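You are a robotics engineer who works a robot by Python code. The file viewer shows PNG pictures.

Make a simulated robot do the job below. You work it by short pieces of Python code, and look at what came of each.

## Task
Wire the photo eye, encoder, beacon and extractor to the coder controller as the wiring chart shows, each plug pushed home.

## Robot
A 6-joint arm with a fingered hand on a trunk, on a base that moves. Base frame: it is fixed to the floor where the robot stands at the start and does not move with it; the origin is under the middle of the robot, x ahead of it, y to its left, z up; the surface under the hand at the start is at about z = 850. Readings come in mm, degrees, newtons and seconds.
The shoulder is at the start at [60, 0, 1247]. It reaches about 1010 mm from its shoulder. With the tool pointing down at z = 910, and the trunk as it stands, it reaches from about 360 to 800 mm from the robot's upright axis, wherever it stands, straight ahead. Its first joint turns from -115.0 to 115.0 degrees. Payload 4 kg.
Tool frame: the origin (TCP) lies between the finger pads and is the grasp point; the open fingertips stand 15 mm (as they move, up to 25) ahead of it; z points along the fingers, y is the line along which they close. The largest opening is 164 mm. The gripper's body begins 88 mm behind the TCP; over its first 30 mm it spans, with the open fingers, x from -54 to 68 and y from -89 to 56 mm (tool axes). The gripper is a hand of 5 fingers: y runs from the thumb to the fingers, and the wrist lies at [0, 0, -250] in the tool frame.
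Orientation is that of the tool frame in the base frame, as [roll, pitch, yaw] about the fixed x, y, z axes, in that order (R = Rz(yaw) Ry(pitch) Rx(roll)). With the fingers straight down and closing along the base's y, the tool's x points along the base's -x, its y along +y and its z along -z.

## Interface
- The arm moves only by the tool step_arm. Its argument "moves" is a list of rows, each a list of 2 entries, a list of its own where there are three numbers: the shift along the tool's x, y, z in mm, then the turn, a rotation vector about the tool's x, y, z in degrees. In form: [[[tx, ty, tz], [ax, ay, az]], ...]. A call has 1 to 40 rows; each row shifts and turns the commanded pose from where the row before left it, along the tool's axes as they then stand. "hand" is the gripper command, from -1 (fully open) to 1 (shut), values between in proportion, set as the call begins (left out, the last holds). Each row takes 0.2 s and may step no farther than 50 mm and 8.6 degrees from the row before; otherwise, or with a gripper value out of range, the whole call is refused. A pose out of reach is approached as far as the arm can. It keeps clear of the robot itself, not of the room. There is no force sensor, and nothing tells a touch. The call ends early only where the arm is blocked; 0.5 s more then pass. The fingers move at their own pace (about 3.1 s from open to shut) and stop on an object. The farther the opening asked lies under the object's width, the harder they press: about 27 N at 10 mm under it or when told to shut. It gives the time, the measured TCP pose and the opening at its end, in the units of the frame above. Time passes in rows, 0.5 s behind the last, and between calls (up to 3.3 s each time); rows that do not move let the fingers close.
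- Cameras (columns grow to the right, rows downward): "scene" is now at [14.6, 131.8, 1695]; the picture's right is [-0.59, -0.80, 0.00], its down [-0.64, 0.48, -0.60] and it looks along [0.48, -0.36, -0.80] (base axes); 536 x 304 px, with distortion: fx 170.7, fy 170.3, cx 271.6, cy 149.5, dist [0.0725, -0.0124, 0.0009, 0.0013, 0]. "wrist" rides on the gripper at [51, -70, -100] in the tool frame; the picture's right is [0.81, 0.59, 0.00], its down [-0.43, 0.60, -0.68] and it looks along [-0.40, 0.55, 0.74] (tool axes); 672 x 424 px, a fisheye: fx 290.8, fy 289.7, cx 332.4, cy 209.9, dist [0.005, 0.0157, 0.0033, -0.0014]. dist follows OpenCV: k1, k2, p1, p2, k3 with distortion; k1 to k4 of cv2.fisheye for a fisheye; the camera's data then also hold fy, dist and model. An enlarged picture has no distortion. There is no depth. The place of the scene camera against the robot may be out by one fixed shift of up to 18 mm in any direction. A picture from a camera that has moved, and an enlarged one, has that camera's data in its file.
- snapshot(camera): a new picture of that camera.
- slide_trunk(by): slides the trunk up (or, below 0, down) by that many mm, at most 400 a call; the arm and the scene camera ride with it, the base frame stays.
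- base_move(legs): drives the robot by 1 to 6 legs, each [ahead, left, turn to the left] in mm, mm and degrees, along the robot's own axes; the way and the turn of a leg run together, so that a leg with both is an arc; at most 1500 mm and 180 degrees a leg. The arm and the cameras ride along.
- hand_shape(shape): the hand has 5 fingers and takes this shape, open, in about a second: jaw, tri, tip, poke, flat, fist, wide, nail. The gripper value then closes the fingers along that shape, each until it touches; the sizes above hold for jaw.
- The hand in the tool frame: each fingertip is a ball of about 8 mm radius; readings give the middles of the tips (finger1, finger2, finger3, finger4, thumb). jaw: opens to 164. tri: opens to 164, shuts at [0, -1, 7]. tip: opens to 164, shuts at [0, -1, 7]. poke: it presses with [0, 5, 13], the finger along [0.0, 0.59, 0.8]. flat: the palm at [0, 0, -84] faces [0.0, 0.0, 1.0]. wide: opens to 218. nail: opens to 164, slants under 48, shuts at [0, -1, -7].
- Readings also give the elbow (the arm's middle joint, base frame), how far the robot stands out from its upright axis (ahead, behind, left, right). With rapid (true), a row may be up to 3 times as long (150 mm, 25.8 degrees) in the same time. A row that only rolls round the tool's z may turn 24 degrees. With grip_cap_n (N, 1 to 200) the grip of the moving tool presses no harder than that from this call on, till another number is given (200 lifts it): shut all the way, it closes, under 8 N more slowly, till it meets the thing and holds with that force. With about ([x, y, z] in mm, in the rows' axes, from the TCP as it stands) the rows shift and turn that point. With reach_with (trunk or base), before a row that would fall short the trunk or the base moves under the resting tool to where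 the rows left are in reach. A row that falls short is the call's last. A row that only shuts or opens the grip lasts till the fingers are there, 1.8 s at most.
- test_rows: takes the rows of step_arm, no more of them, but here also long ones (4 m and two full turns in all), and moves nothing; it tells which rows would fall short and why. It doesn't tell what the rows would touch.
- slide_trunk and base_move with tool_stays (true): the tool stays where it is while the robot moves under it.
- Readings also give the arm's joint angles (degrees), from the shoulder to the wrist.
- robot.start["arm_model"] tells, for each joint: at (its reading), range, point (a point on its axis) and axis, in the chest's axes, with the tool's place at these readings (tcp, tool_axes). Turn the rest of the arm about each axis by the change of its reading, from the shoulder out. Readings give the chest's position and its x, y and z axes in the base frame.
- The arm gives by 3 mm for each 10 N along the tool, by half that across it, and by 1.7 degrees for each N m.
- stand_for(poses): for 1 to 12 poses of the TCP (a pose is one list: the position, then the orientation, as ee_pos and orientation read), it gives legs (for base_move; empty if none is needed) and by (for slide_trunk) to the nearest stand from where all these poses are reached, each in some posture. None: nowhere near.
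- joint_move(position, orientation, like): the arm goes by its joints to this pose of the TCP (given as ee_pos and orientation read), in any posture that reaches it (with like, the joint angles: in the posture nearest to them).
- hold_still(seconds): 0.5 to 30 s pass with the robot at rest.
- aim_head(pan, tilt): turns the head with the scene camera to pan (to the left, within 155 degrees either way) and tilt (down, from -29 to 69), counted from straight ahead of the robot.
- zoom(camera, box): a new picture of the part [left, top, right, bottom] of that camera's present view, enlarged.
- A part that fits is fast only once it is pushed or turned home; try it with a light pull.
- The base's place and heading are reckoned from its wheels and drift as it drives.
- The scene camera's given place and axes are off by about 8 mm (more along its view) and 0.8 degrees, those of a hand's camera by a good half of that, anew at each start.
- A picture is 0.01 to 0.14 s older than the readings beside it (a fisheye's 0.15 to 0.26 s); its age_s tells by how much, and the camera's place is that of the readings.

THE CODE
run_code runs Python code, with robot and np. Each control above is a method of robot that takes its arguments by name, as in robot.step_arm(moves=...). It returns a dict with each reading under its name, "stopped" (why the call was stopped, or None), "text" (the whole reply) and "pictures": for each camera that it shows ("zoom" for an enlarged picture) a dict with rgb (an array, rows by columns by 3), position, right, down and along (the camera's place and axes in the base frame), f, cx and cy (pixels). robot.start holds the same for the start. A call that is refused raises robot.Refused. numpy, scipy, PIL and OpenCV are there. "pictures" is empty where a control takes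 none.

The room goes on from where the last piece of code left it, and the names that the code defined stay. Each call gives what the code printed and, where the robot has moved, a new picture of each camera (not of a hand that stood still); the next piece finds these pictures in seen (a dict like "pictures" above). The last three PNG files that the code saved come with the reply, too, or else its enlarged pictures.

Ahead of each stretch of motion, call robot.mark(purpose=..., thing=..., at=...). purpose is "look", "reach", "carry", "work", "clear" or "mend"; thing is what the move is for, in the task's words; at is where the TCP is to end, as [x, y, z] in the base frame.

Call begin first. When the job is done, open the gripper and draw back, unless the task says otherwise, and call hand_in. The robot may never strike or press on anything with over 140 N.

Request:
begin()

```text
The code runs in /workdir/runs/start0.
t: 0.0
ee_pos: [478.9, -203.2, 1291.7]
orientation: [180.0, 0.0, -179.9]
opening: 164.1
shape: jaw
fingertips: [[84.1, -28.9, 7.2], [52.9, 73.1, 6.9], [-52.9, 71.8, 7.0], [-85.2, -28.4, 7.1], [0.1, -89.8, 6.3]]
joint angles: [25.8, 3.6, 0.0, 99.6, 0.0, 76.9, -115.8]
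elbow: [114.4, -26.3, 1595.0]
trunk travel left (down, up): [-775.0, 215.0]
robot x, y, heading: [-3.8, -0.7, 0.2]
stands out: [575.0, 308.0, 308.0, 308.0]
chest position: [1.2, 0.5, 1245.4]
chest axes: [[1.0, 0.0, -0.0008], [0.0, 1.0, -0.0002], [0.0008, 0.0002, 1.0]]
head pan, tilt: [-36.4, 53.2]
at 0 s; pictures: scene, wrist
```

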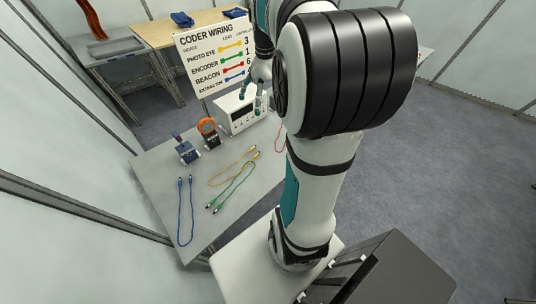

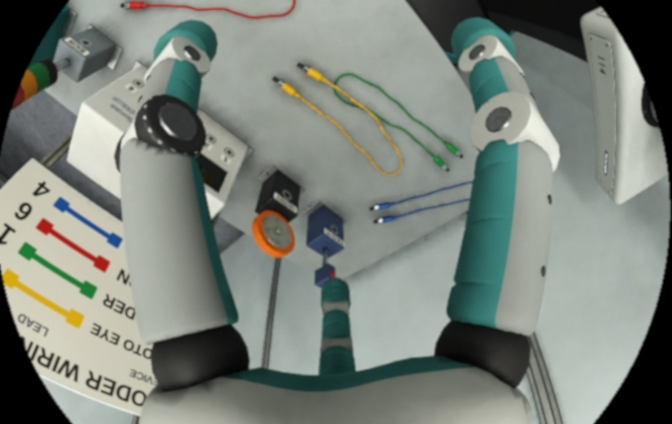

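```python
print(robot.start.keys())
print(robot.start['arm_model'])
for k,p in robot.start['pictures'].items():
    print(k,{a:b for a,b in p.items() if a!='rgb'})
z1=robot.zoom(camera='scene',box=[160,10,290,110])
z2=robot.zoom(camera='scene',box=[150,90,300,190])
z3=robot.zoom(camera='scene',box=[150,140,300,260])
print({a:b for a,b in z1['pictures']['zoom'].items() if a!='rgb'}, z1['pictures']['zoom']['rgb'].shape)
```

```text
dict_keys(['stopped', 'text', 't', 'ee_pos', 'orientation', 'opening', 'shape', 'fingertips', 'joint angles', 'elbow', 'trunk travel left (down, up)', 'robot x, y, heading', 'stands out', 'chest position', 'chest axes', 'head pan, tilt', 'pictures', 'arm_model'])
{'at': [25.81, 3.56, 0.0, 99.55, -0.01, 76.88, -115.82], 'range': [[-112.0, 112.0], [-18.0, 155.0], [0.0, 0.0], [2.0, 147.0], [-164.0, 164.0], [-81.0, 81.0], [-172.0, 172.0]], 'point': [[59.0, -0.3, -99.6], [58.9, -0.3, 0.4], [64.8, -3.2, 106.0], [113.4, -26.9, 350.1], [234.7, -85.6, 358.8], [475.8, -202.1, 296.6], [475.9, -202.1, 226.6]], 'axis': [[0.0008, 0.0002, -1.0], [0.4355, 0.9002, 0.0006], [0.0, 0.0, 0.0], [0.4355, 0.9002, 0.0006], [0.8769, -0.424, -0.2263], [0.4354, 0.9002, 0.0005], [0.0008, 0.0001, -1.0]], 'slides': [False, False, False, False, False, False, False], 'tcp': [476.0, -202.1, 46.5], 'tool_axes': [[-1.0, -0.0001, -0.0008], [-0.0001, 1.0, 0.0001], [0.0008, 0.0001, -1.0]]}
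scene {'position': array([  14.6,  131.8, 1695. ]), 'right': array([-5.940e-01, -8.045e-01,  7.000e-04]), 'down': array([-0.6445,  0.4753, -0.5989]), 'along': array([ 0.4815, -0.3562, -0.8008]), 'f': 170.7, 'cx': 271.6, 'cy': 149.5, 'fy': 170.3, 'dist': array([ 0.0725, -0.0124,  0.0009,  0.0013,  0.    ]), 'model': 'radial', 'age_s': 0.107}
wrist {'position': array([ 428.1, -271.4, 1392.3]), 'right': array([-8.094e-01,  5.873e-01,  7.000e-04]), 'down': array([0.4329, 0.5957, 0.6766]), 'along': array([ 0.397 ,  0.5478, -0.7363]), 'f': 290.8, 'cx': 332.4, 'cy': 209.9, 'fy': 289.7, 'dist': array([ 0.005 ,  0.0157,  0.0033, -0.0014]), 'model': 'fisheye', 'age_s': 0.233}
{'position': array([  14.6,  131.8, 1695. ]), 'right': array([-5.940e-01, -8.045e-01,  7.000e-04]), 'down': array([-0.6445,  0.4753, -0.5989]), 'along': array([ 0.4815, -0.3562, -0.8008]), 'f': 544.5, 'cx': 411.9, 'cy': 429.2, 'age_s': 0.107} (306, 536, 3)
at 0 s; pictures: 002_zoom.png, 003_zoom.png, 004_zoom.png
```

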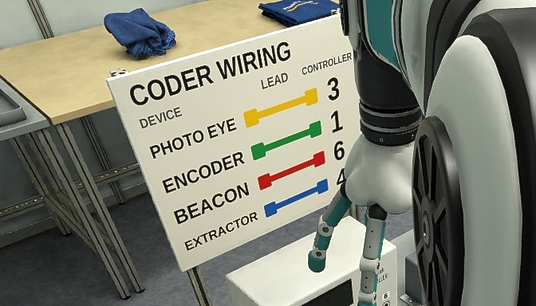

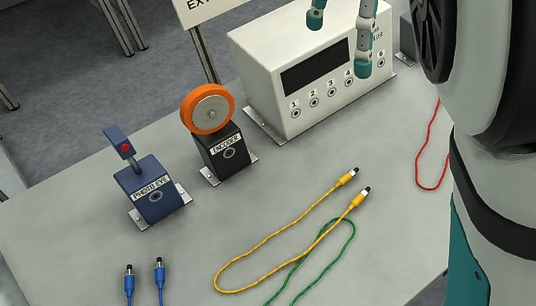

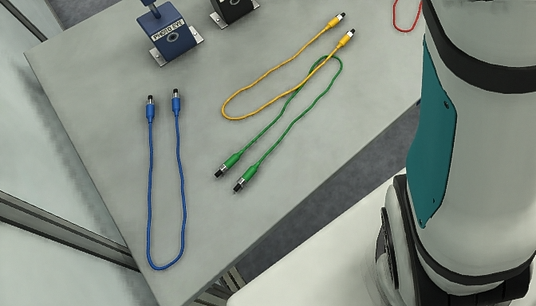

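```python
z1=robot.zoom(camera='scene',box=[165,120,235,175])
z2=robot.zoom(camera='scene',box=[210,85,280,140])
z3=robot.zoom(camera='scene',box=[200,135,270,190])
```

```text
at 0 s; pictures: 005_zoom.png, 006_zoom.png, 007_zoom.png
```

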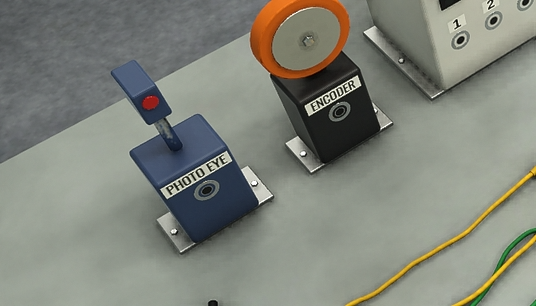

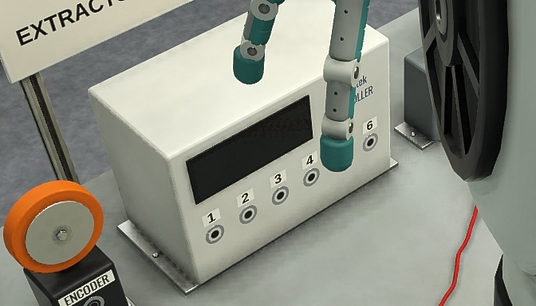

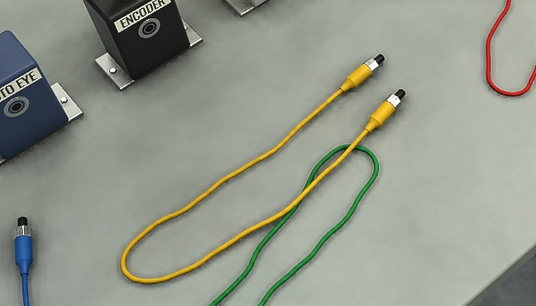

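```python
z1=robot.zoom(camera='wrist',box=[0,0,260,200])
z2=robot.zoom(camera='wrist',box=[230,30,480,200])
z3=robot.zoom(camera='wrist',box=[180,120,420,300])
```

```text
at 0 s; pictures: 008_zoom.png, 009_zoom.png, 010_zoom.png
```

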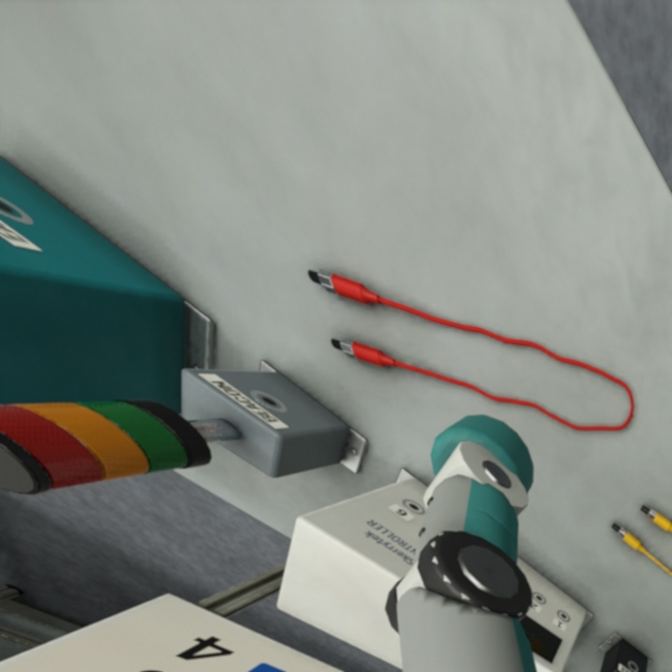

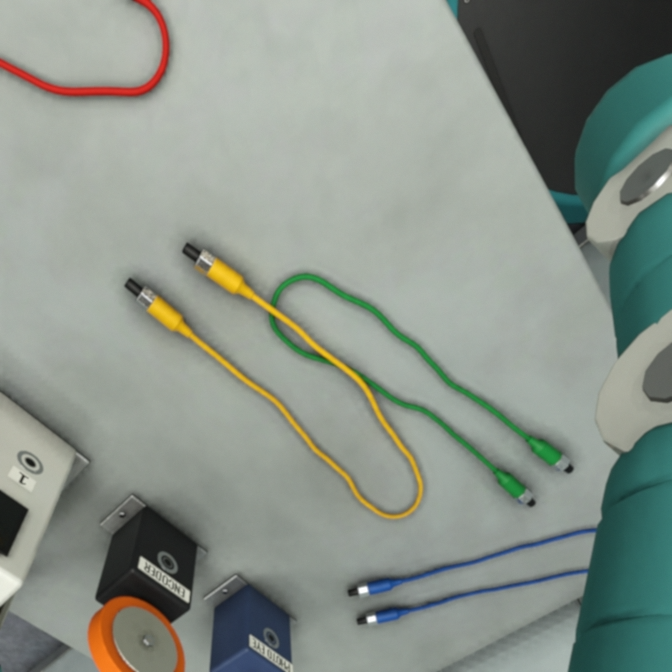

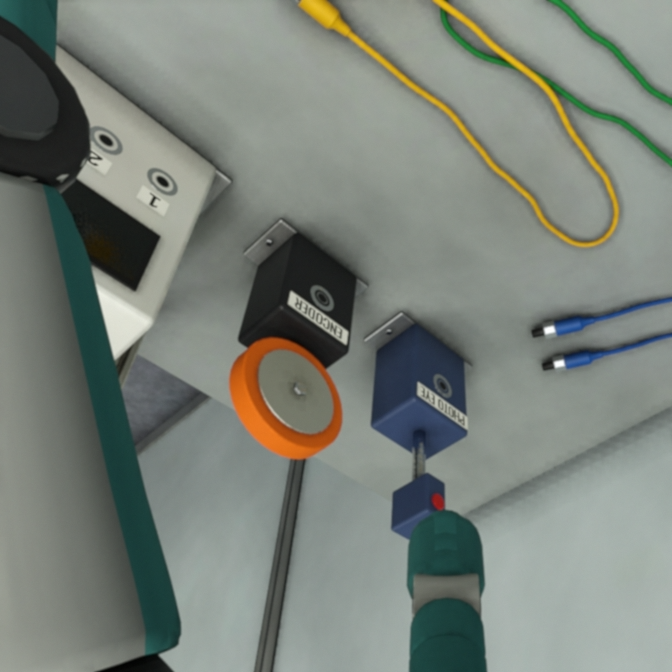

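```python
import cv2, pickle
from PIL import Image
from scipy.spatial.transform import Rotation as Rot
np.set_printoptions(precision=2,suppress=True,linewidth=160)
def axes(p): return np.array([p['right'],p['down'],p['along']],float).T
def ray(p,uv):
    u,v=uv
    f=p['f']; fy=p.get('fy',f)
    K=np.array([[f,0,p['cx']],[0,fy,p['cy']],[0,0,1.]])
    pt=np.array([[[u,v]]],float)
    if p.get('model')=='fisheye': x,y=cv2.fisheye.undistortPoints(pt,K,np.array(p['dist'],float))[0,0]
    elif p.get('model')=='radial': x,y=cv2.undistortPoints(pt,K,np.array(p['dist'],float))[0,0]
    else: x,y=(u-p['cx'])/f,(v-p['cy'])/fy
    d=axes(p)@np.array([x,y,1.]); return np.array(p['position'],float),d/np.linalg.norm(d)
def proj(p,X):
    X=np.atleast_2d(np.array(X,float))
    c=(X-np.array(p['position']))@np.linalg.inv(axes(p)).T
    f=p['f']; fy=p.get('fy',f)
    K=np.array([[f,0,p['cx']],[0,fy,p['cy']],[0,0,1.]])
    if p.get('model')=='fisheye': return cv2.fisheye.projectPoints(c[None],np.zeros(3),np.zeros(3),K,np.array(p['dist'],float))[0][0]
    if p.get('model')=='radial': return cv2.projectPoints(c,np.zeros(3),np.zeros(3),K,np.array(p['dist'],float))[0][:,0]
    return np.c_[f*c[:,0]/c[:,2]+p['cx'],fy*c[:,1]/c[:,2]+p['cy']]
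def onplane(p,uv,z=850,n=None,P0=None):
    o,d=ray(p,uv)
    if n is None: n=np.array([0,0,1.]);P0=np.array([0,0,z])
    return o+d*((np.array(P0)-o)@n/(d@n))
def tri(obs):
    A=np.zeros((3,3));b=np.zeros(3);rs=[ray(p,uv) for p,uv in obs]
    for o,d in rs:
        M=np.eye(3)-np.outer(d,d);A+=M;b+=M@o
    X=np.linalg.solve(A,b)
    return X,np.array([np.linalg.norm(np.cross(X-o,d)) for o,d in rs])
def zoom(cam,box): return robot.zoom(camera=cam,box=[int(round(b)) for b in box])['pictures']['zoom']
def save(a,name,scale=1):
    a=a['rgb'] if isinstance(a,dict) else a
    if scale!=1: a=cv2.resize(a,None,fx=scale,fy=scale,interpolation=cv2.INTER_CUBIC)
    Image.fromarray(a).save(name)
W1,W2,W3=[z['pictures']['zoom'] for z in (z1,z2,z3)]
S1=zoom('scene',[165,120,235,175]);S2=zoom('scene',[210,85,280,140]);S3=zoom('scene',[200,135,270,190]);S4=zoom('scene',[150,140,300,260])
for n,o in dict(eye=[(S1,(206,190)),(W3,(442,385))],enc=[(S1,(339,112)),(W3,(321,297))],c1=[(S2,(214,234)),(W3,(162,181))],c2=[(S2,(248,215)),(W3,(106,140))],
  y1=[(S3,(382,58)),(W2,(129,284))],y2=[(S3,(403,92)),(W2,(187,249))],b1=[(S4,(176,90)),(W2,(351,592))],b2=[(S4,(150,96)),(W2,(359,622))],
  g1=[(S4,(217,175)),(W2,(533,503))],g2=[(S4,(236,190)),(W2,(571,469))],c6=[(S2,(370,142)),(W1,(413,507))],
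  ccorner=[(S2,(188,293)),(W3,(231,180))]).items():
    print(n,*tri(o))
for n,uv in dict(r1=(311,275),r1b=(378,298),r2=(334,343),r2b=(393,362),rl=(632,400)).items(): print(n,onplane(W1,uv,857))
```

```text
eye [745.27 169.62 885.31] [7.56 7.56]
enc [767.64  13.06 880.53] [5.78 5.78]
c1 [ 791.49 -150.72  876.02] [4.83 4.83]
c2 [ 798.44 -199.97  873.75] [3.91 3.91]
y1 [ 627.95 -199.75  812.71] [5.7 5.7]
y2 [ 568.96 -191.    817.26] [6.42 6.42]
b1 [657.04 216.45 823.83] [9.13 9.13]
b2 [675.44 267.1  824.5 ] [9.26 9.26]
g1 [429.44 219.13 825.39] [9.7 9.7]
g2 [382.22 201.71 824.28] [9.58 9.58]
c6 [ 838.53 -405.17  856.39] [2.92 2.92]
ccorner [785.61 -99.4  810.52] [5.03 5.03]
r1 [ 691.04 -572.2   857.  ]
r1b [ 651.47 -524.34  857.  ]
r2 [ 729.54 -539.78  857.  ]
r2b [ 691.32 -492.98  857.  ]
rl [ 484.91 -301.63  857.  ]
at 0 s; pictures: 012_zoom.png, 013_zoom.png, 014_zoom.png
```

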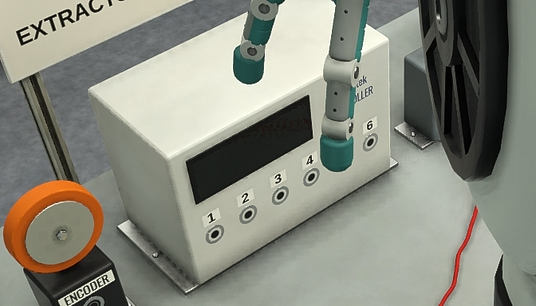

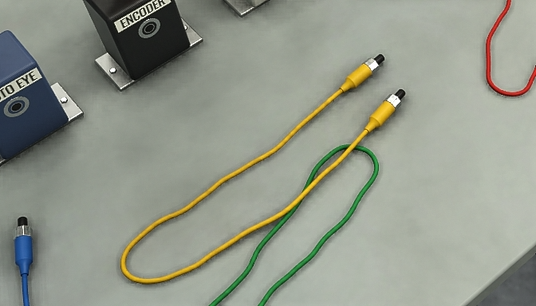

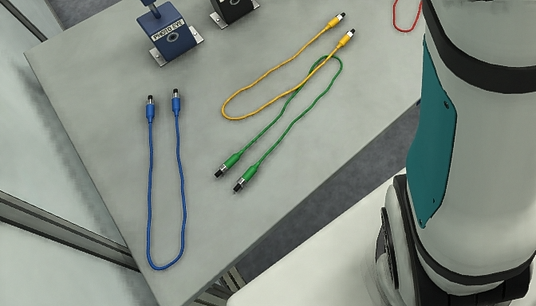

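```python
A1=zoom('scene',[172,132,206,168]);A2=zoom('scene',[210,85,272,140]);A3=zoom('wrist',[265,55,335,105])
save(A1,'a1.png',2);save(A2,'a2.png',2);save(A3,'a3.png',1.5)
for p in (A1,A2,A3): print(p['rgb'].shape,p['f'],p['cx'],p['cy'])
```

```text
(306, 536, 3) 1465.3 966.1 149.1
(306, 536, 3) 957.5 438.2 359.2
(672, 672, 3) 2482.1 647.4 1552.3
at 0 s; pictures: a1.png, a2.png, a3.png
```

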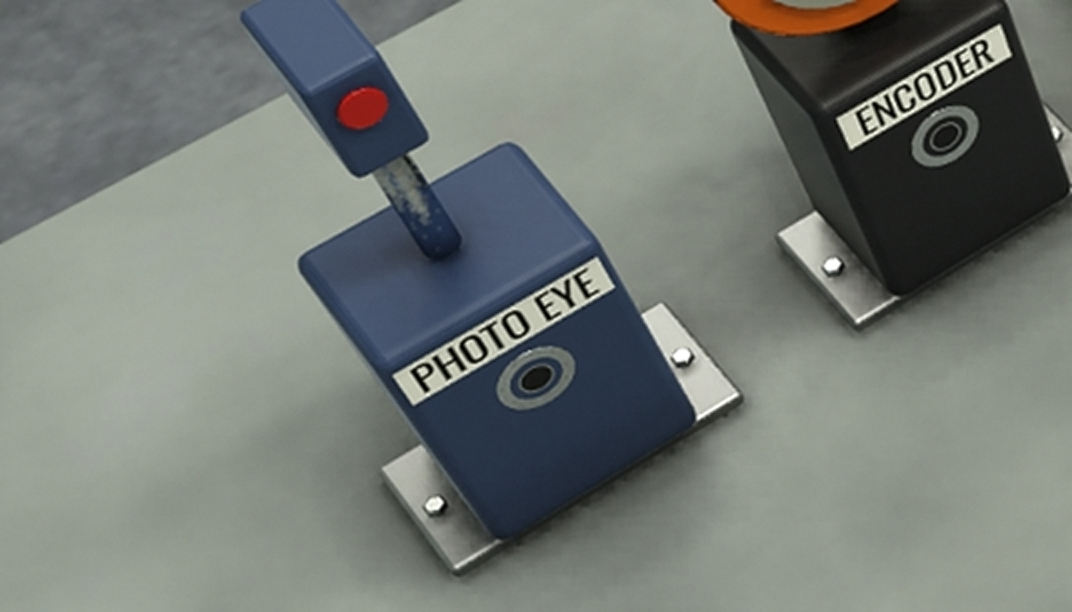

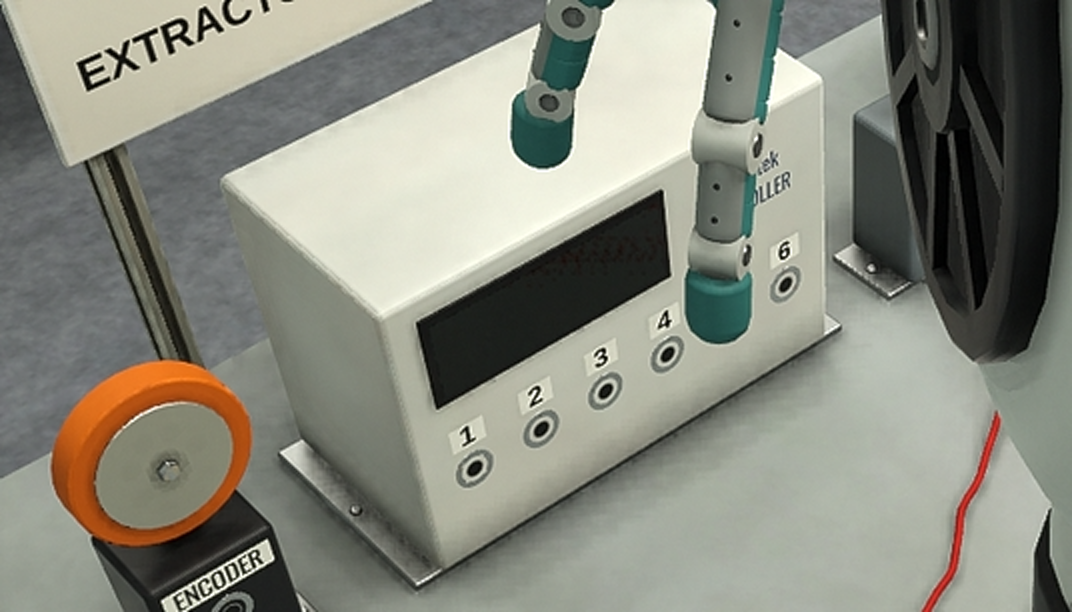

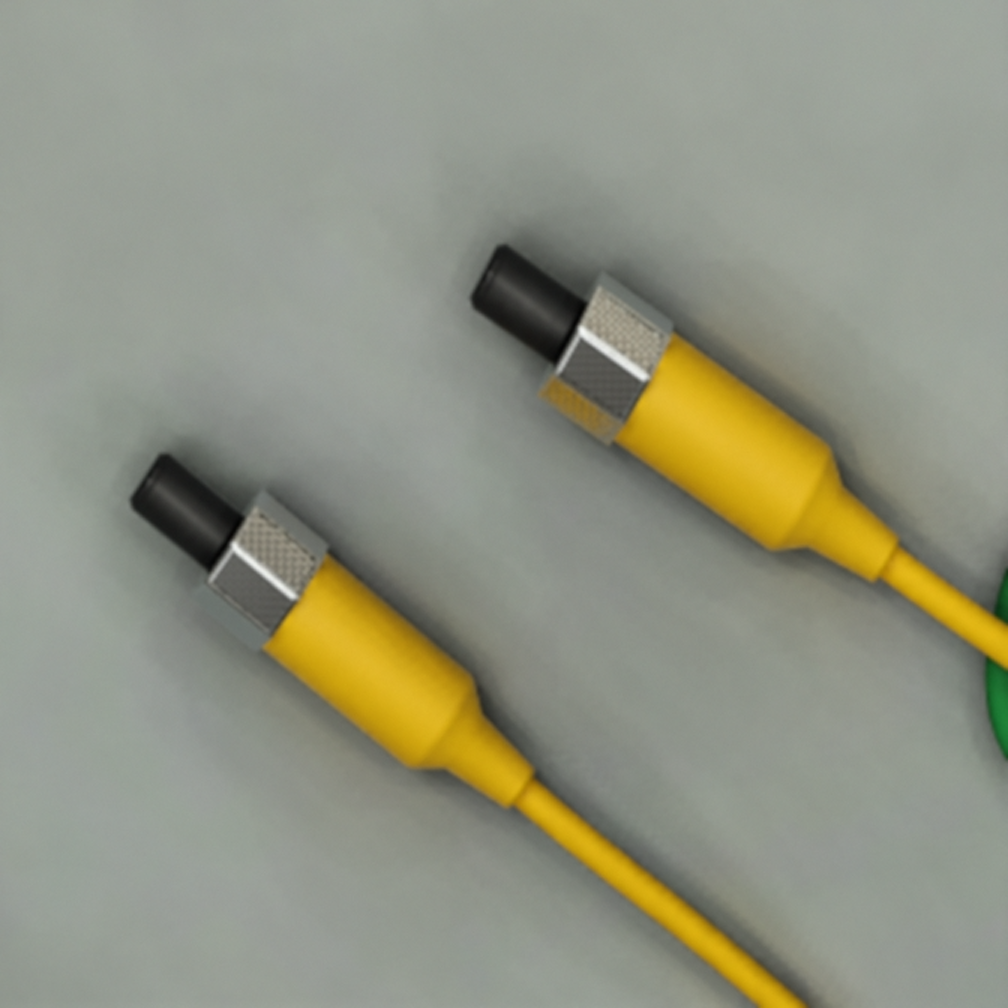

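```python
h=lambda u,v:(u/2-.25,v/2-.25)
for zt in (850,820):
    print('table',zt)
    # photo eye
    bl=onplane(A1,h(497,540),zt+4);br=onplane(A1,h(696,421),zt+4)
    e=(br-bl)/np.linalg.norm(br-bl);print('eye base',bl,br,np.linalg.norm(br-bl),np.degrees(np.arctan2(e[1],e[0])))
    for nm,uv in dict(tfl=(383,368),tbl=(298,260)).items(): print(nm,onplane(A1,h(*uv),n=e,P0=bl))
    for nm,uv in dict(tfr=(600,243),tbr=(515,141)).items(): print(nm,onplane(A1,h(*uv),n=e,P0=br))
    print('sock',onplane(A1,h(536,377),n=e,P0=(bl+br)/2))
    bl=onplane(A2,h(441,570),zt+4);br=onplane(A2,h(826,333),zt+4)
    e=(br-bl)/np.linalg.norm(br-bl);print('ctl base',bl,br,np.linalg.norm(br-bl),np.degrees(np.arctan2(e[1],e[0])))
    for nm,uv in dict(tfl=(381,318),tbl=(221,183),bbl=(301,440)).items(): print(nm,onplane(A2,h(*uv),n=e,P0=bl))
    for nm,uv in dict(tfr=(822,80)).items(): print(nm,onplane(A2,h(*uv),n=e,P0=br))
    n=np.cross(e,[0,0,1])
    for uv in [(474,468),(540,428),(605,390),(667,354),(785,284)]: print(' s',onplane(A2,h(*uv),n=n,P0=bl))
    k=lambda u,v:(u/1.5,v/1.5)
    P=[onplane(A3,k(*uv),zt+9) for uv in [(487,272),(572,332),(643,386),(806,498),(887,562)]]
    print([np.linalg.norm(p-P[0]).round(1) for p in P])
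    o,d=ray(A3,k(700,430));D=np.linalg.norm(P[2]-o)/2482/1.5*(d@A3['along'])
    print('dia body',np.hypot(675-617,335-441)*D,'nose',np.hypot(587-555,305-361)*D,'nut',np.hypot(603-538,272-392)*D,'cable',np.hypot(15,23)*D)
```

```text
table 850
eye base [726.03 208.   854.  ] [732.6  134.99 854.  ] 73.31020547809491 -84.86265893763088
tfl [942.05 227.42 725.99]
tbl [823.25 216.74 913.98]
tfr [703.32 132.35 982.96]
tbr [775.12 138.81 967.25]
sock [687.61 167.75 959.17]
ctl base [ 757.98 -102.35  854.  ] [ 790.1  -400.64  854.  ] 300.0226160594553 -83.85254372674375
tfl [ 747.25 -103.5  1052.37]
tbl [ 900.63  -86.98 1046.39]
bbl [909.65 -86.01 847.68]
tfr [ 787.65 -400.91 1043.88]
 s [ 761.78 -137.71  913.68]
 s [ 766.74 -183.69  914.22]
 s [ 771.77 -230.38  913.76]
 s [ 776.73 -276.45  913.13]
 s [ 786.67 -368.74  912.99]
[np.float64(0.0), np.float64(12.6), np.float64(23.6), np.float64(48.7), np.float64(62.1)]
dia body 15.977732163706976 nose 8.528749801571035 nut 18.04624501771879 cable 3.6309843897317826
table 820
eye base [751.41 210.72 824.  ] [758.21 135.1  824.  ] 75.92531387802696 -84.86265893763093
tfl [975.14 230.83 691.42]
tbl [852.09 219.77 886.12]
tfr [727.89 132.37 957.56]
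tbr [802.25 139.06 941.29]
sock [711.62 169.03 932.92]
ctl base [ 784.49 -110.7   824.  ] [ 817.77 -419.64  824.  ] 310.72496859427525 -83.85254372674376
tfl [ 773.39 -111.89 1029.44]
tbl [ 932.24  -94.79 1023.25]
bbl [941.58 -93.78 817.46]
tfr [ 815.22 -419.91 1020.65]
 s [ 788.44 -147.32  885.81]
 s [ 793.57 -194.94  886.37]
 s [ 798.78 -243.3   885.9 ]
 s [ 803.91 -291.01  885.24]
 s [ 814.21 -386.6   885.1 ]
[np.float64(0.0), np.float64(13.3), np.float64(24.9), np.float64(51.4), np.float64(65.6)]
dia body 16.876535773141082 nose 9.008521963669537 nut 19.061409747761097 cable 3.835240027631564
at 0 s; pictures: none, as the robot has not moved
```

```python
from scipy.optimize import least_squares
AM=robot.start['arm_model'];Q0=np.array(AM['at']);RNG=np.array(AM['range'])
def fk(q,allpts=False):
    R=np.eye(3);t=np.zeros(3);pts=[]
    for i in range(7):
        a=np.array(AM['axis'][i],float);p=np.array(AM['point'][i],float)
        pts.append(R@p+t)
        if i==2: continue
        Ri=Rot.from_rotvec(a/np.linalg.norm(a)*np.radians(q[i]-Q0[i])).as_matrix()
        t=R@(p-Ri@p)+t;R=R@Ri
    out=(R@np.array(AM['tcp'])+t,R@np.array(AM['tool_axes']).T)
    return out+(pts,) if allpts else out
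def Rz(a): return Rot.from_euler('z',a,degrees=True).as_matrix()
def rpy2R(o): return Rot.from_euler('xyz',o,degrees=True).as_matrix()
def R2rpy(R): return Rot.from_matrix(R).as_euler('xyz',degrees=True)
IDX=[0,1,3,4,5,6]
def ik(P,R,stand,q0):
    # stand=(x,y,chest z,heading)
    B=Rz(stand[3]);Pc=B.T@(np.array(P)-np.array(stand[:3]));Rc=B.T@R
    def f(x):
        q=np.zeros(7);q[IDX]=x;p,r=fk(q)
        return np.r_[p-Pc,200*Rot.from_matrix(r@Rc.T).as_rotvec()]
    s=least_squares(f,np.array(q0,float)[IDX],method='lm');q=np.zeros(7);q[IDX]=s.x
    return q,np.linalg.norm(s.fun)
def margin(q): return min(min(q[i]-RNG[i,0],RNG[i,1]-q[i]) for i in IDX)
def graspR(psi,th,top):
    # 'top' = angle in the tool's xy plane of the finger that is in front/on top
    hh=np.array([np.cos(np.radians(psi)),np.sin(np.radians(psi)),0]);Z=np.array([0,0,1.]);t=np.radians(th)
    z=np.sin(t)*hh-np.cos(t)*Z;u=np.cos(t)*hh+np.sin(t)*Z
    return np.c_[u,np.cross(z,u),z]@Rz(-top)
W0=robot.start['pictures']['wrist'];S0=robot.start['pictures']['scene']
PL={}
for n,(p,a,b) in dict(y1=(W2,(129,284),(190,334)),y2=(W2,(187,249),(255,297)),g1=(W2,(533,503),(492,468)),g2=(W2,(571,469),(526,435)),b1=(W2,(351,592),(405,582)),b2=(W2,(359,622),(410,610)),r1=(W1,(311,275),(380,300)),r2=(W1,(334,343),(395,363))).items():
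    A=onplane(p,a,859);Bq=onplane(p,b,859);d=A-Bq;PL[n]=(A,np.degrees(np.arctan2(d[1],d[0])));print(n,A,np.linalg.norm(d).round(1),PL[n][1].round(1))
print('table edge',onplane(W2,(448,0)),onplane(W2,(608,300)),onplane(W1,(570,0)),onplane(W1,(672,190)))
print('edge scene',onplane(S4,(420,100)),onplane(S4,(185,303)),onplane(S4,(26,55)))
print('ext',onplane(W1,(5,207),913),onplane(W1,(185,298),854),'beacon',onplane(W1,(268,400),920),onplane(W1,(352,429),854),onplane(W1,(262,361),854))
print('eye',onplane(W3,(442,385),920),'enc',onplane(W3,(321,297),920),'c1',onplane(W3,(162,181),913),'c6',onplane(W1,(413,507),913))
# lead lengths
for n,p,pts in [('y',W2,[(190,334),(230,367),(275,402),(315,450),(345,475),(365,503),(395,517),(418,500),(415,465),(385,425),(360,382),(320,350),(285,318),(255,297)]),('r',W1,[(380,300),(440,321),(500,340),(535,344),(610,375),(632,400),(622,427),(580,427),(535,405),(490,396),(395,363)]),('b',S4,[(151,125),(151,200),(148,250),(160,269),(182,250),(183,190),(177,118)])]:
    X=np.array([onplane(p,u,852) for u in pts]);print(n,np.linalg.norm(np.diff(X,axis=0),axis=1).sum())
```

```text
y1 [ 607.45 -208.63  859.  ] 59.5 -76.8
y2 [ 553.91 -200.66  859.  ] 62.2 -69.9
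g1 [422.53 182.17 859.  ] 65.6 105.7
g2 [378.55 165.18 859.  ] 65.1 110.0
b1 [634.68 179.   859.  ] 61.5 -21.6
b2 [651.9  226.57 859.  ] 61.3 -17.0
r1 [ 690.06 -571.08  859.  ] 63.4 -51.4
r2 [ 728.41 -538.77  859.  ] 62.2 -51.1
table edge [ 331.39 -210.34  850.  ] [302.06  31.42 850.  ] [ 367.57 -503.94  850.  ] [ 353.57 -391.36  850.  ]
edge scene [ 321.26 -185.61  850.  ] [264.18 348.18 850.  ] [934.15 456.16 850.  ]
ext [ 831.78 -707.87  913.  ] [ 822.42 -648.86  854.  ] beacon [ 804.62 -534.91  920.  ] [ 804.62 -498.09  854.  ] [ 817.92 -586.05  854.  ]
eye [715.78 133.6  920.  ] enc [735.43 -12.28 920.  ] c1 [ 760.34 -161.48  913.  ] c6 [ 792.26 -391.89  913.  ]
y 570.8548719468095
r 588.0618061342253
b 576.2549274051644
at 0 s; pictures: none, as the robot has not moved
```

```python
SK=dict(eye=(716,140,920),enc=(735,-12,920),c1=(760,-161,913),c3=(772,-253,913),c4=(779,-300,913),c6=(792,-392,913),bea=(805,-535,920),ext=(832,-708,920))
hd=lambda a:np.array([np.cos(np.radians(a)),np.sin(np.radians(a)),0])
T={k:(v[0]-40*hd(v[1]),v[1]) for k,v in PL.items()}
T.update({k:(np.array(v)-35*hd(6),6) for k,v in SK.items()})
def sols(P,R,stand):
    out=[]
    for j5 in (-120,-40,40,120):
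        for j6 in (-40,40):
            j1=-np.degrees(np.arctan2(P[1]-stand[1],P[0]-stand[0]-60))
            q,e=ik(P,R,stand,[j1,40,0,90,j5,j6,0])
            q=(q+180)%360-180
            if e<1 and margin(q)>0 and not any(np.abs(q-o).max()<2 for o in out): out.append(q)
    return out
for top in (342,270):
  for stand in [(0,0,1245,0),(0,-150,1100,0),(0,-400,1100,0)]:
    print('top',top,stand)
    for k,(P,psi) in T.items():
        print('  ',k,[np.round(q[IDX]).astype(int).tolist() for q in sols(P,graspR(psi,45,top),stand)])
```

```text
top 342 (0, 0, 1245, 0)
   y1 [[0, 58, 101, 98, -44, 78], [0, 58, 101, -82, 44, -102]]
   y2 [[0, 53, 116, -98, 42, -87], [0, 53, 116, 82, -42, 93]]
   g1 [[4, 53, 115, -119, -50, 122], [4, 53, 115, 61, 50, -58]]
   g2 [[6, 52, 120, -122, -49, 117], [6, 52, 120, 58, 49, -63]]
   b1 [[-35, 55, 110, 72, -38, 87], [-35, 55, 110, -108, 38, -93]]
   b2 [[-37, 57, 105, 74, -37, 82], [-37, 57, 105, -106, 37, -98]]
   r1 [[39, 72, 68, -115, 10, -128], [39, 72, 68, 65, -10, 52]]
   r2 [[35, 73, 65, 81, -12, 38]]
   eye [[-15, 46, 113, 15, -25, 101]]
   enc [[4, 47, 112, 162, 24, -63], [4, 47, 112, -18, -24, 117]]
   c1 [[20, 52, 100, -53, -23, 139], [20, 52, 100, 127, 23, -41]]
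   c3 [[29, 57, 90, -77, -24, 158], [29, 57, 90, 103, 24, -23]]
   c4 [[32, 60, 82, -89, -26, 167], [32, 60, 82, 91, 26, -13]]
   c6 [[38, 69, 64, 70, 32, 6]]
   bea []
   ext []
top 342 (0, -150, 1100, 0)
   y1 [[-17, 40, 105, 122, -57, 65], [-17, 40, 105, -58, 57, -115]]
   y2 [[-20, 33, 119, 115, -51, 71], [-20, 33, 119, -65, 51, -109]]
   g1 [[-16, 32, 121, -114, -51, 144], [-16, 32, 121, 66, 51, -36]]
   g2 [[-16, 30, 126, -116, -51, 140], [-16, 30, 126, 64, 51, -40]]
   b1 [[-48, 44, 98, 110, -45, 52], [-48, 44, 98, -70, 45, -128]]
   b2 [[-49, 47, 91, 112, -44, 47], [-49, 47, 91, -68, 44, -133]]
   r1 [[27, 44, 97, 78, -17, 48]]
   r2 [[22, 46, 93, 89, -20, 40], [22, 46, 93, -91, 20, -140]]
   eye [[-31, 33, 106, 87, -17, 39]]
   enc [[-14, 28, 114, -141, 9, -105], [-14, 28, 114, 39, -9, 75]]
   c1 [[4, 30, 112, 134, 10, -33], [4, 30, 112, -46, -10, 147]]
   c3 [[14, 33, 106, -78, -14, 171], [14, 33, 106, 102, 14, -9]]
   c4 [[19, 36, 102, 91, 17, -1]]
   c6 [[27, 42, 91, -106, -23, -169], [27, 42, 91, 74, 23, 11]]
   bea [[37, 54, 68, -124, -36, -155], [37, 54, 68, 56, 36, 24]]
   ext []
top 342 (0, -400, 1100, 0)
   y1 [[-39, 55, 76, 139, -77, 64], [-39, 55, 76, -41, 77, -116]]
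   y2 [[-44, 47, 91, 137, -70, 68], [-44, 47, 91, -43, 70, -112]]
   g1 [[-42, 45, 96, -108, -42, 167], [-42, 45, 96, 72, 42, -13]]
   g2 [[-43, 42, 102, -107, -43, 161], [-43, 42, 102, 73, 43, -19]]
   b1 [[-60, 87, 14, 134, -76, 21], [-60, 87, 15, -46, 76, -159]]
   b2 []
   r1 [[0, 38, 110, 90, -33, 59], [0, 38, 110, -89, 33, -121]]
   r2 [[-3, 42, 102, 99, -36, 52], [-3, 42, 102, -81, 36, -128]]
   eye [[-49, 56, 64, 126, -37, 9], [-49, 56, 64, -54, 37, -171]]
   enc [[-38, 42, 90, 109, -23, 22], [-38, 42, 90, -71, 23, -159]]
   c1 [[-24, 36, 102, 83, -13, 38]]
   c3 [[-14, 33, 106, -128, 7, -118], [-14, 33, 106, 51, -7, 62]]
   c4 [[-9, 33, 107, -159, 5, -91], [-9, 33, 107, 21, -5, 89]]
   c6 [[2, 34, 105, 128, 7, -25], [2, 34, 105, -53, -7, 155]]
   bea [[16, 38, 98, -97, -16, -171], [16, 38, 98, 83, 16, 9]]
   ext [[30, 51, 74, -122, -30, -154], [30, 51, 74, 58, 29, 26]]
top 270 (0, 0, 1245, 0)
   y1 [[0, 58, 101, -82, 44, -30], [0, 58, 101, 98, -44, 150]]
   y2 [[0, 53, 116, -98, 42, -15], [0, 53, 116, 82, -42, 165]]
   g1 [[4, 53, 115, -119, -50, -166], [4, 53, 115, 61, 50, 14]]
   g2 [[6, 52, 120, -122, -49, -171], [6, 52, 120, 58, 49, 9]]
   b1 [[-35, 55, 110, -108, 38, -21], [-35, 55, 110, 72, -38, 159]]
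   b2 [[-37, 57, 105, -106, 37, -26], [-37, 57, 105, 74, -37, 154]]
   r1 [[39, 72, 68, -115, 10, -56], [39, 72, 68, 65, -10, 124]]
   r2 [[35, 73, 65, -98, 12, -70], [35, 73, 65, 81, -12, 110]]
   eye []
   enc [[4, 47, 112, 162, 24, 9], [4, 47, 112, -18, -24, -171]]
   c1 [[20, 52, 100, -53, -23, -149], [20, 52, 100, 127, 23, 31]]
   c3 [[29, 57, 90, -77, -24, -130], [29, 57, 90, 103, 24, 49]]
   c4 [[32, 60, 82, -89, -26, -121], [32, 60, 82, 91, 26, 59]]
   c6 [[38, 69, 64, -110, -32, -102], [38, 69, 64, 70, 32, 78]]
   bea []
   ext []
top 270 (0, -150, 1100, 0)
   y1 [[-17, 40, 105, 122, -57, 137], [-17, 40, 105, -58, 57, -43]]
   y2 [[-20, 33, 119, -65, 51, -37], [-20, 33, 119, 115, -51, 143]]
   g1 [[-16, 32, 121, -114, -51, -144], [-16, 32, 121, 66, 51, 36]]
   g2 [[-16, 30, 126, -116, -51, -148], [-16, 30, 126, 64, 51, 32]]
   b1 [[-48, 44, 98, -70, 45, -56], [-48, 44, 98, 110, -45, 124]]
   b2 [[-49, 47, 91, -68, 44, -61], [-49, 47, 91, 112, -44, 119]]
   r1 [[27, 44, 97, -102, 17, -60], [27, 44, 97, 78, -17, 120]]
   r2 [[22, 46, 93, -91, 20, -68], [22, 46, 93, 89, -20, 112]]
   eye [[-31, 33, 106, -93, 17, -69], [-31, 33, 106, 87, -17, 111]]
   enc [[-14, 28, 114, -141, 9, -33], [-14, 28, 114, 39, -9, 147]]
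   c1 [[4, 30, 112, 134, 10, 39], [4, 30, 112, -46, -10, -141]]
   c3 [[14, 33, 106, -78, -14, -117], [14, 33, 106, 102, 14, 63]]
   c4 [[19, 36, 102, -89, -17, -109], [19, 36, 102, 91, 17, 71]]
   c6 [[27, 42, 91, -106, -23, -97], [27, 42, 91, 74, 23, 83]]
   bea [[37, 54, 68, -124, -36, -83], [37, 54, 68, 56, 36, 96]]
   ext []
top 270 (0, -400, 1100, 0)
   y1 [[-39, 55, 76, 139, -77, 136], [-39, 55, 76, -41, 77, -44]]
   y2 [[-44, 47, 91, 137, -70, 140], [-44, 47, 91, -43, 70, -40]]
   g1 [[-42, 45, 96, -108, -42, -121], [-42, 45, 96, 72, 42, 59]]
   g2 [[-43, 42, 102, -107, -43, -127], [-43, 42, 102, 73, 43, 53]]
   b1 [[-60, 87, 14, -46, 76, -87], [-60, 88, 14, 134, -76, 93]]
   b2 []
   r1 [[0, 38, 110, -89, 33, -49], [0, 38, 110, 90, -33, 131]]
   r2 [[-3, 42, 102, -81, 36, -56], [-3, 42, 102, 99, -36, 124]]
   eye [[-49, 56, 64, 126, -37, 81], [-49, 56, 64, -54, 37, -99]]
   enc [[-38, 42, 90, -71, 23, -87], [-38, 42, 90, 109, -23, 94]]
   c1 [[-24, 36, 102, 83, -13, 110], [-24, 36, 102, -97, 13, -70]]
   c3 [[-14, 33, 106, -128, 7, -46], [-14, 33, 106, 52, -7, 134]]
   c4 [[-9, 33, 107, -158, 5, -20]]
   c6 [[1, 34, 105, 128, 7, 47], [2, 34, 105, -53, -7, -133]]
   bea [[16, 38, 98, -97, -16, -99], [16, 38, 98, 83, 16, 81]]
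   ext [[30, 51, 74, -122, -30, -82], [30, 51, 74, 58, 29, 98]]
at 0 s; pictures: none, as the robot has not moved
```

```python
TOP=342
stand=(1.2,0.5,1245.4,0)
R1=graspR(-77,45,TOP);P1=np.array([598.5,-171,875])-190*R1[:,2]
q1,e=ik(P1,R1,stand,[0,50,0,100,98,-44,78]);print(P1,R2rpy(R1),q1,e)
for s in np.linspace(0,1,11):
    p,r,pts=fk(Q0+(q1-Q0)*s,True);print(round(s,1),p+stand[:3],r[:,2],pts[5]+stand[:3])
def pathq(Pa,psa,Pb,psb,th,stand,q,n=10,lift=60):
    out=[]
    for s in np.linspace(0,1,n+1):
        P=np.array(Pa)*(1-s)+np.array(Pb)*s+[0,0,lift*np.sin(np.pi*s)]
        q,e=ik(P,graspR(psa*(1-s)+psb*s,th,TOP),stand,q);out.append(q)
    return np.array(out)
for st in [(0,0,1245,0),(0,0,1350,0),(0,-120,1300,0)]:
  for th in (45,55):
    print(st,th)
    for a,b,q in [('y1','eye',[0,58,0,101,98,-44,78]),('y2','c3',[0,58,0,101,98,-44,78]),('g1','c1',[4,53,0,115,-119,-50,122]),('g2','enc',[4,53,0,115,-119,-50,122]),('b2','c4',[-37,57,0,105,74,-37,82])]:
        Q=pathq(T[a][0],T[a][1],T[b][0],T[b][1],th,st,q);print('  ',a,b,Q.min(0)[IDX].round(),Q.max(0)[IDX].round(),Q[-1][IDX].round())
H=zoom('scene',[232,45,292,125]);save(H,'h.png',2)
```

```text
[ 568.28  -40.09 1009.35] [-162.83  -42.26 -101.68] [-15.76  36.1    0.   111.9  119.76 -54.46  67.36] 4.041808483806537e-13
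0.0 [ 477.2 -201.6 1291.9] [ 0.  0. -1.] [ 477.  -201.6 1542. ]
0.1 [ 557.53 -147.25 1264.13] [ 0.21  0.12 -0.97] [ 503.85 -176.11 1506.69]
0.2 [ 627.2   -96.31 1247.49] [ 0.4   0.2  -0.89] [ 526.56 -146.95 1470.77]
0.3 [ 684.5   -56.09 1235.58] [ 0.56  0.23 -0.8 ] [ 544.69 -114.79 1434.47]
0.4 [ 727.71  -30.22 1221.34] [ 0.68  0.2  -0.71] [ 557.9   -80.34 1397.98]
0.5 [ 754.45  -18.65 1199.16] [ 0.75  0.1  -0.65] [ 565.94  -44.35 1361.5 ]
0.6 [ 761.74  -18.44 1166.59] [ 0.77 -0.04 -0.63] [ 568.71   -7.58 1325.24]
0.7 [ 746.8   -25.11 1125.13] [ 0.72 -0.22 -0.66] [ 566.19   29.21 1289.38]
0.8 [ 708.25  -33.73 1079.99] [ 0.6 -0.4 -0.7] [ 558.49   65.26 1254.12]
0.9 [ 647.26  -39.91 1038.73] [ 0.41 -0.56 -0.72] [ 545.82   99.84 1219.65]
1.0 [ 568.28  -40.09 1009.35] [ 0.16 -0.69 -0.71] [ 528.5   132.29 1186.14]
(0, 0, 1245, 0) 45
   y1 eye [-15.  40. 101.  15. -44.  78.] [ -0.  58. 118.  98. -25. 101.] [-15.  46. 113.  15. -25. 101.]
   y2 c3 [ -0.  41.  90. -77. -42.  89.] [ 29.  57. 120.  82. -19. 158.] [ 29.  57.  90. -77. -24. 158.]
   g1 c1 [   4.   42.  100. -119.  -50.  122.] [ 22.  53. 118. -53. -23. 143.] [ 20.  52. 100. -53. -23. 139.]
   g2 enc [   4.   38.  112. -122.  -49.  117.] [ 13.  52. 125. -18. -24. 134.] [  4.  47. 112. -18. -24. 117.]
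   b2 c4 [-37.  41.  82. -89. -37.  82.] [ 32.  60. 119.  74. -21. 167.] [ 32.  60.  82. -89. -26. 167.]
(0, 0, 1245, 0) 55
   y1 eye [-16.  44.  99.  12. -54.  86.] [ -4.  62. 121.  93. -41. 104.] [-15.  50. 116.  12. -41. 104.]
   y2 c3 [ -4.  45.  92. -58. -53.  98.] [ 30.  59. 122.  79. -34. 138.] [ 30.  59.  92. -58. -35. 138.]
   g1 c1 [   7.   46.  103. -119.  -59.  119.] [ 25.  59. 116. -40. -37. 131.] [ 22.  55. 103. -40. -37. 125.]
   g2 enc [   5.   42.  115. -123.  -59.  112.] [ 17.  58. 125. -14. -40. 124.] [  5.  50. 115. -14. -40. 112.]
   b2 c4 [-40.  44.  85. -67. -48.  92.] [ 34.  62. 122.  67. -34. 145.] [ 34.  62.  85. -67. -35. 145.]
(0, 0, 1350, 0) 45
   y1 eye [-15.  56.  90.  12. -44.  85.] [ -0.  74. 111.  94. -32. 104.] [-15.  62. 104.  12. -32. 104.]
   y2 c3 [ -0.  57.  80. -66. -43.  99.] [ 29.  71. 111.  76. -25. 146.] [ 29.  71.  80. -66. -26. 146.]
   g1 c1 [   4.   58.   92. -114.  -47.  115.] [ 22.  70. 110. -43. -27. 130.] [ 20.  67.  92. -43. -27. 129.]
   g2 enc [   4.   55.  104. -117.  -46.  110.] [ 14.  69. 117. -14. -31. 119.] [  4.  62. 104. -14. -31. 113.]
   b2 c4 [-37.  57.  73. -79. -38.  90.] [ 32.  74. 111.  68. -25. 157.] [ 32.  74.  73. -79. -26. 157.]
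(0, 0, 1350, 0) 55
   y1 eye [-16.  60.  87.  11. -54.  90.] [ -3.  78. 112.  91. -47. 106.] [-15.  66. 106.  11. -47. 106.]
   y2 c3 [ -4.  61.  82. -53. -54. 104.] [ 30.  75. 112.  76. -38. 131.] [ 30.  74.  82. -53. -38. 131.]
   g1 c1 [   7.   62.   93. -117.  -58.  115.] [ 25.  76. 107. -36. -41. 122.] [ 22.  70.  93. -36. -41. 120.]
   g2 enc [   5.   60.  102. -121.  -56.  110.] [ 17.  75. 116. -12. -46. 114.] [  5.  66. 105. -12. -46. 110.]
   b2 c4 [-40.  61.  74. -62. -51.  96.] [ 34.  77. 112.  64. -36. 139.] [ 34.  77.  74. -62. -36. 139.]
(0, -120, 1300, 0) 45
   y1 eye [-28.  51.  93.  38. -49.  78.] [-14.  67. 108. 109. -26.  89.] [-28.  58. 101.  38. -26.  89.]
   y2 c3 [-16.  49.  96. -42. -45.  92.] [ 17.  63. 117.  96. -24. 131.] [ 17.  60.  96. -42. -24. 131.]
   g1 c1 [ -13.   48.  102. -102.  -46.  118.] [  8.  63. 118. -22. -26. 127.] [  7.  58. 102. -22. -26. 118.]
   g2 enc [ -12.   46.  107. -103.  -46.  105.] [ -4.  61. 123.   7. -27. 122.] [-10.  55. 107.   7. -27. 105.]
   b2 c4 [-47.  50.  82. -54. -39.  69.] [ 22.  71. 112.  94. -24. 139.] [ 22.  62.  91. -54. -24. 139.]
(0, -120, 1300, 0) 55
   y1 eye [-30.  55.  89.  30. -58.  86.] [-17.  72. 108. 106. -40.  98.] [-29.  61. 103.  30. -40.  98.]
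   y2 c3 [-20.  53.  98. -33. -55.  98.] [ 18.  68. 118.  96. -38. 120.] [ 18.  63.  98. -33. -38. 120.]
   g1 c1 [  -9.   53.  104. -102.  -56.  113.] [ 10.  68. 118. -18. -41. 119.] [  8.  61. 104. -18. -41. 113.]
   g2 enc [ -11.   51.  109. -105.  -56.  107.] [ -0.  67. 123.   6. -43. 114.] [-11.  59. 109.   6. -43. 107.]
   b2 c4 [-49.  54.  81. -42. -49.  78.] [ 23.  75. 114.  85. -37. 126.] [ 23.  65.  93. -42. -37. 126.]
at 0 s; pictures: h.png
```

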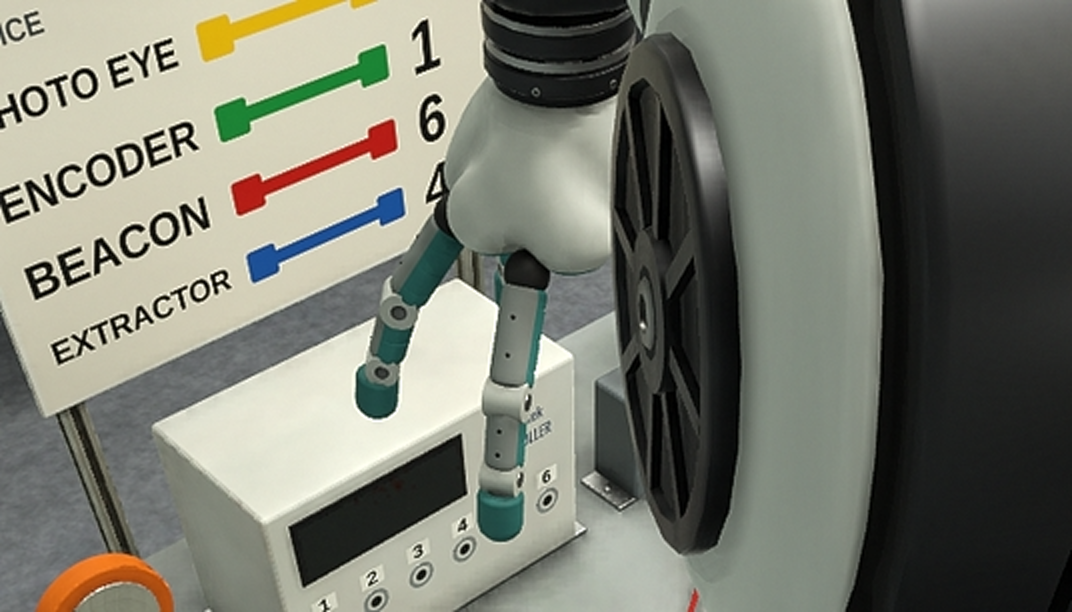

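```python
st=robot.start;Pt=np.array(st['ee_pos']);Rt=rpy2R(st['orientation']);FT=np.array(st['fingertips'])
print(proj(H,FT@Rt.T+Pt)*2)
Hf=zoom('scene',[238,72,272,106]);save(Hf,'h.png',2.5)
print(proj(Hf,FT@Rt.T+Pt)*2.5)
n=np.array([np.cos(np.radians(6)),np.sin(np.radians(6)),0])
print('wheel top',onplane(S1,(305,-8),n=n,P0=(770,13,0)),'wheel c',onplane(S1,(307,41),n=n,P0=(765,13,0)))
print('eye head',onplane(S1,(150,102),n=n,P0=(750,170,0)))
print('chart',onplane(S2,(35,80),n=n,P0=(960,-90,0)))
```

```text
[[750.53 444.23]
 [537.86 492.97]
 [419.68 379.62]
 [547.02 282.73]
 [736.28 316.11]]
[[1456.65  708.73]
 [ 835.31  851.13]
 [ 490.03  519.98]
 [ 862.08  236.89]
 [1415.02  334.44]]
wheel top [ 771.3     0.67 1055.63] wheel c [ 764.48   17.9  1004.18]
eye head [ 749.99  170.09 1029.51]
chart [ 955.77  -49.8  1044.04]
at 0 s; pictures: h.png
```

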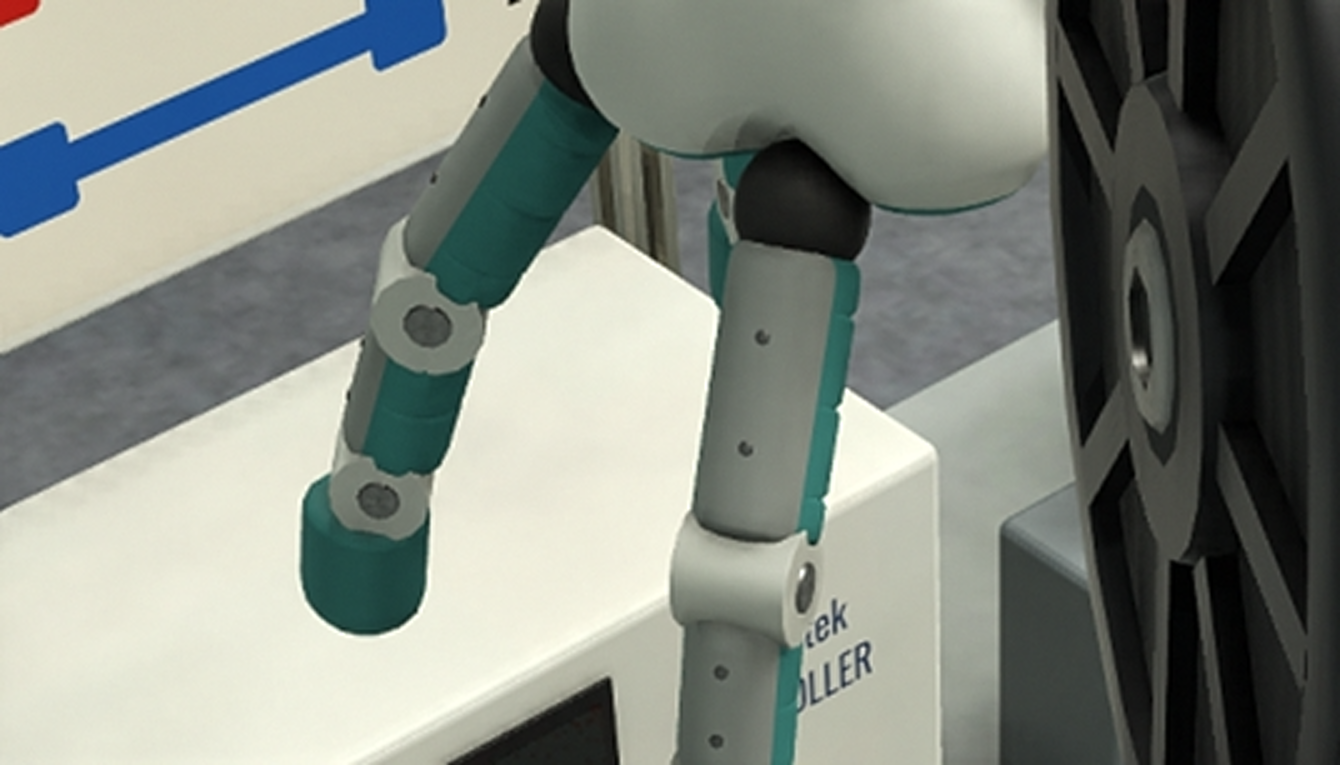

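```python
LOG=[]
def upd(r):
    global cur,Pt,Rt,FT
    cur=r;Pt=np.array(r['ee_pos'],float);Rt=rpy2R(r['orientation']);FT=np.array(r['fingertips'],float)
    LOG.append({k:v for k,v in r.items() if k!='pictures'})
    return r
def show(r=None):
    r=r or cur
    for k in ('t','stopped','ee_pos','orientation','opening','fingertips','joint angles','chest position','robot x, y, heading'): print(k,':',r.get(k))
R1=graspR(-77,45,TOP);P1=np.array([598.5,-171,875])-230*R1[:,2]+[-15,-10,40]
q1,e=ik(P1,R1,stand,[0,50,0,100,98,-44,78]);print(P1,q1,e)
for s in np.linspace(0,1,6):
    p,r,pts=fk(Q0+(q1-Q0)*s,True);print(round(s,1),p+stand[:3])
robot.mark(purpose='reach',thing='yellow lead plug',at=P1.tolist())
try:
    r=upd(robot.joint_move(position=P1.tolist(),orientation=R2rpy(R1).tolist(),like=q1.tolist()));print(r['text'])
except robot.Refused as e: print('refused',e)
```

```text
[ 546.92  -22.53 1077.63] [-18.52  25.91   0.   115.58 125.05 -59.3   61.82] 3.1328225405376655e-13
0.0 [ 477.2 -201.6 1291.9]
0.2 [ 628.56  -88.79 1264.12]
0.4 [ 726.23  -20.57 1259.88]
0.6 [ 754.54  -10.63 1222.92]
0.8 [ 694.18  -24.65 1145.27]
1.0 [ 546.92  -22.53 1077.63]
t: 5.9
ee_pos: [547.5, -22.9, 1077.4]
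orientation: [-163.0, -42.3, -101.5]
opening: 164.1
shape: jaw
fingertips: [[86.4, -28.2, 6.6], [52.9, 73.1, 6.9], [-52.9, 71.8, 7.0], [-85.9, -27.5, 7.4], [0.1, -89.8, 6.3]]
joint angles: [-18.5, 25.7, 0.0, 116.0, 124.8, -59.1, 62.0]
elbow: [239.9, 61.4, 1547.2]
trunk travel left (down, up): [-775.0, 215.0]
robot x, y, heading: [-3.8, -0.7, 0.2]
stands out: [647.0, 308.0, 308.0, 308.0]
chest position: [1.4, 1.2, 1246.7]
chest axes: [[1.0, 0.0, -0.0013], [0.0, 1.0, -0.0013], [0.0013, 0.0013, 1.0]]
head pan, tilt: [-36.4, 53.2]
at 6 s; pictures: scene, wrist
```

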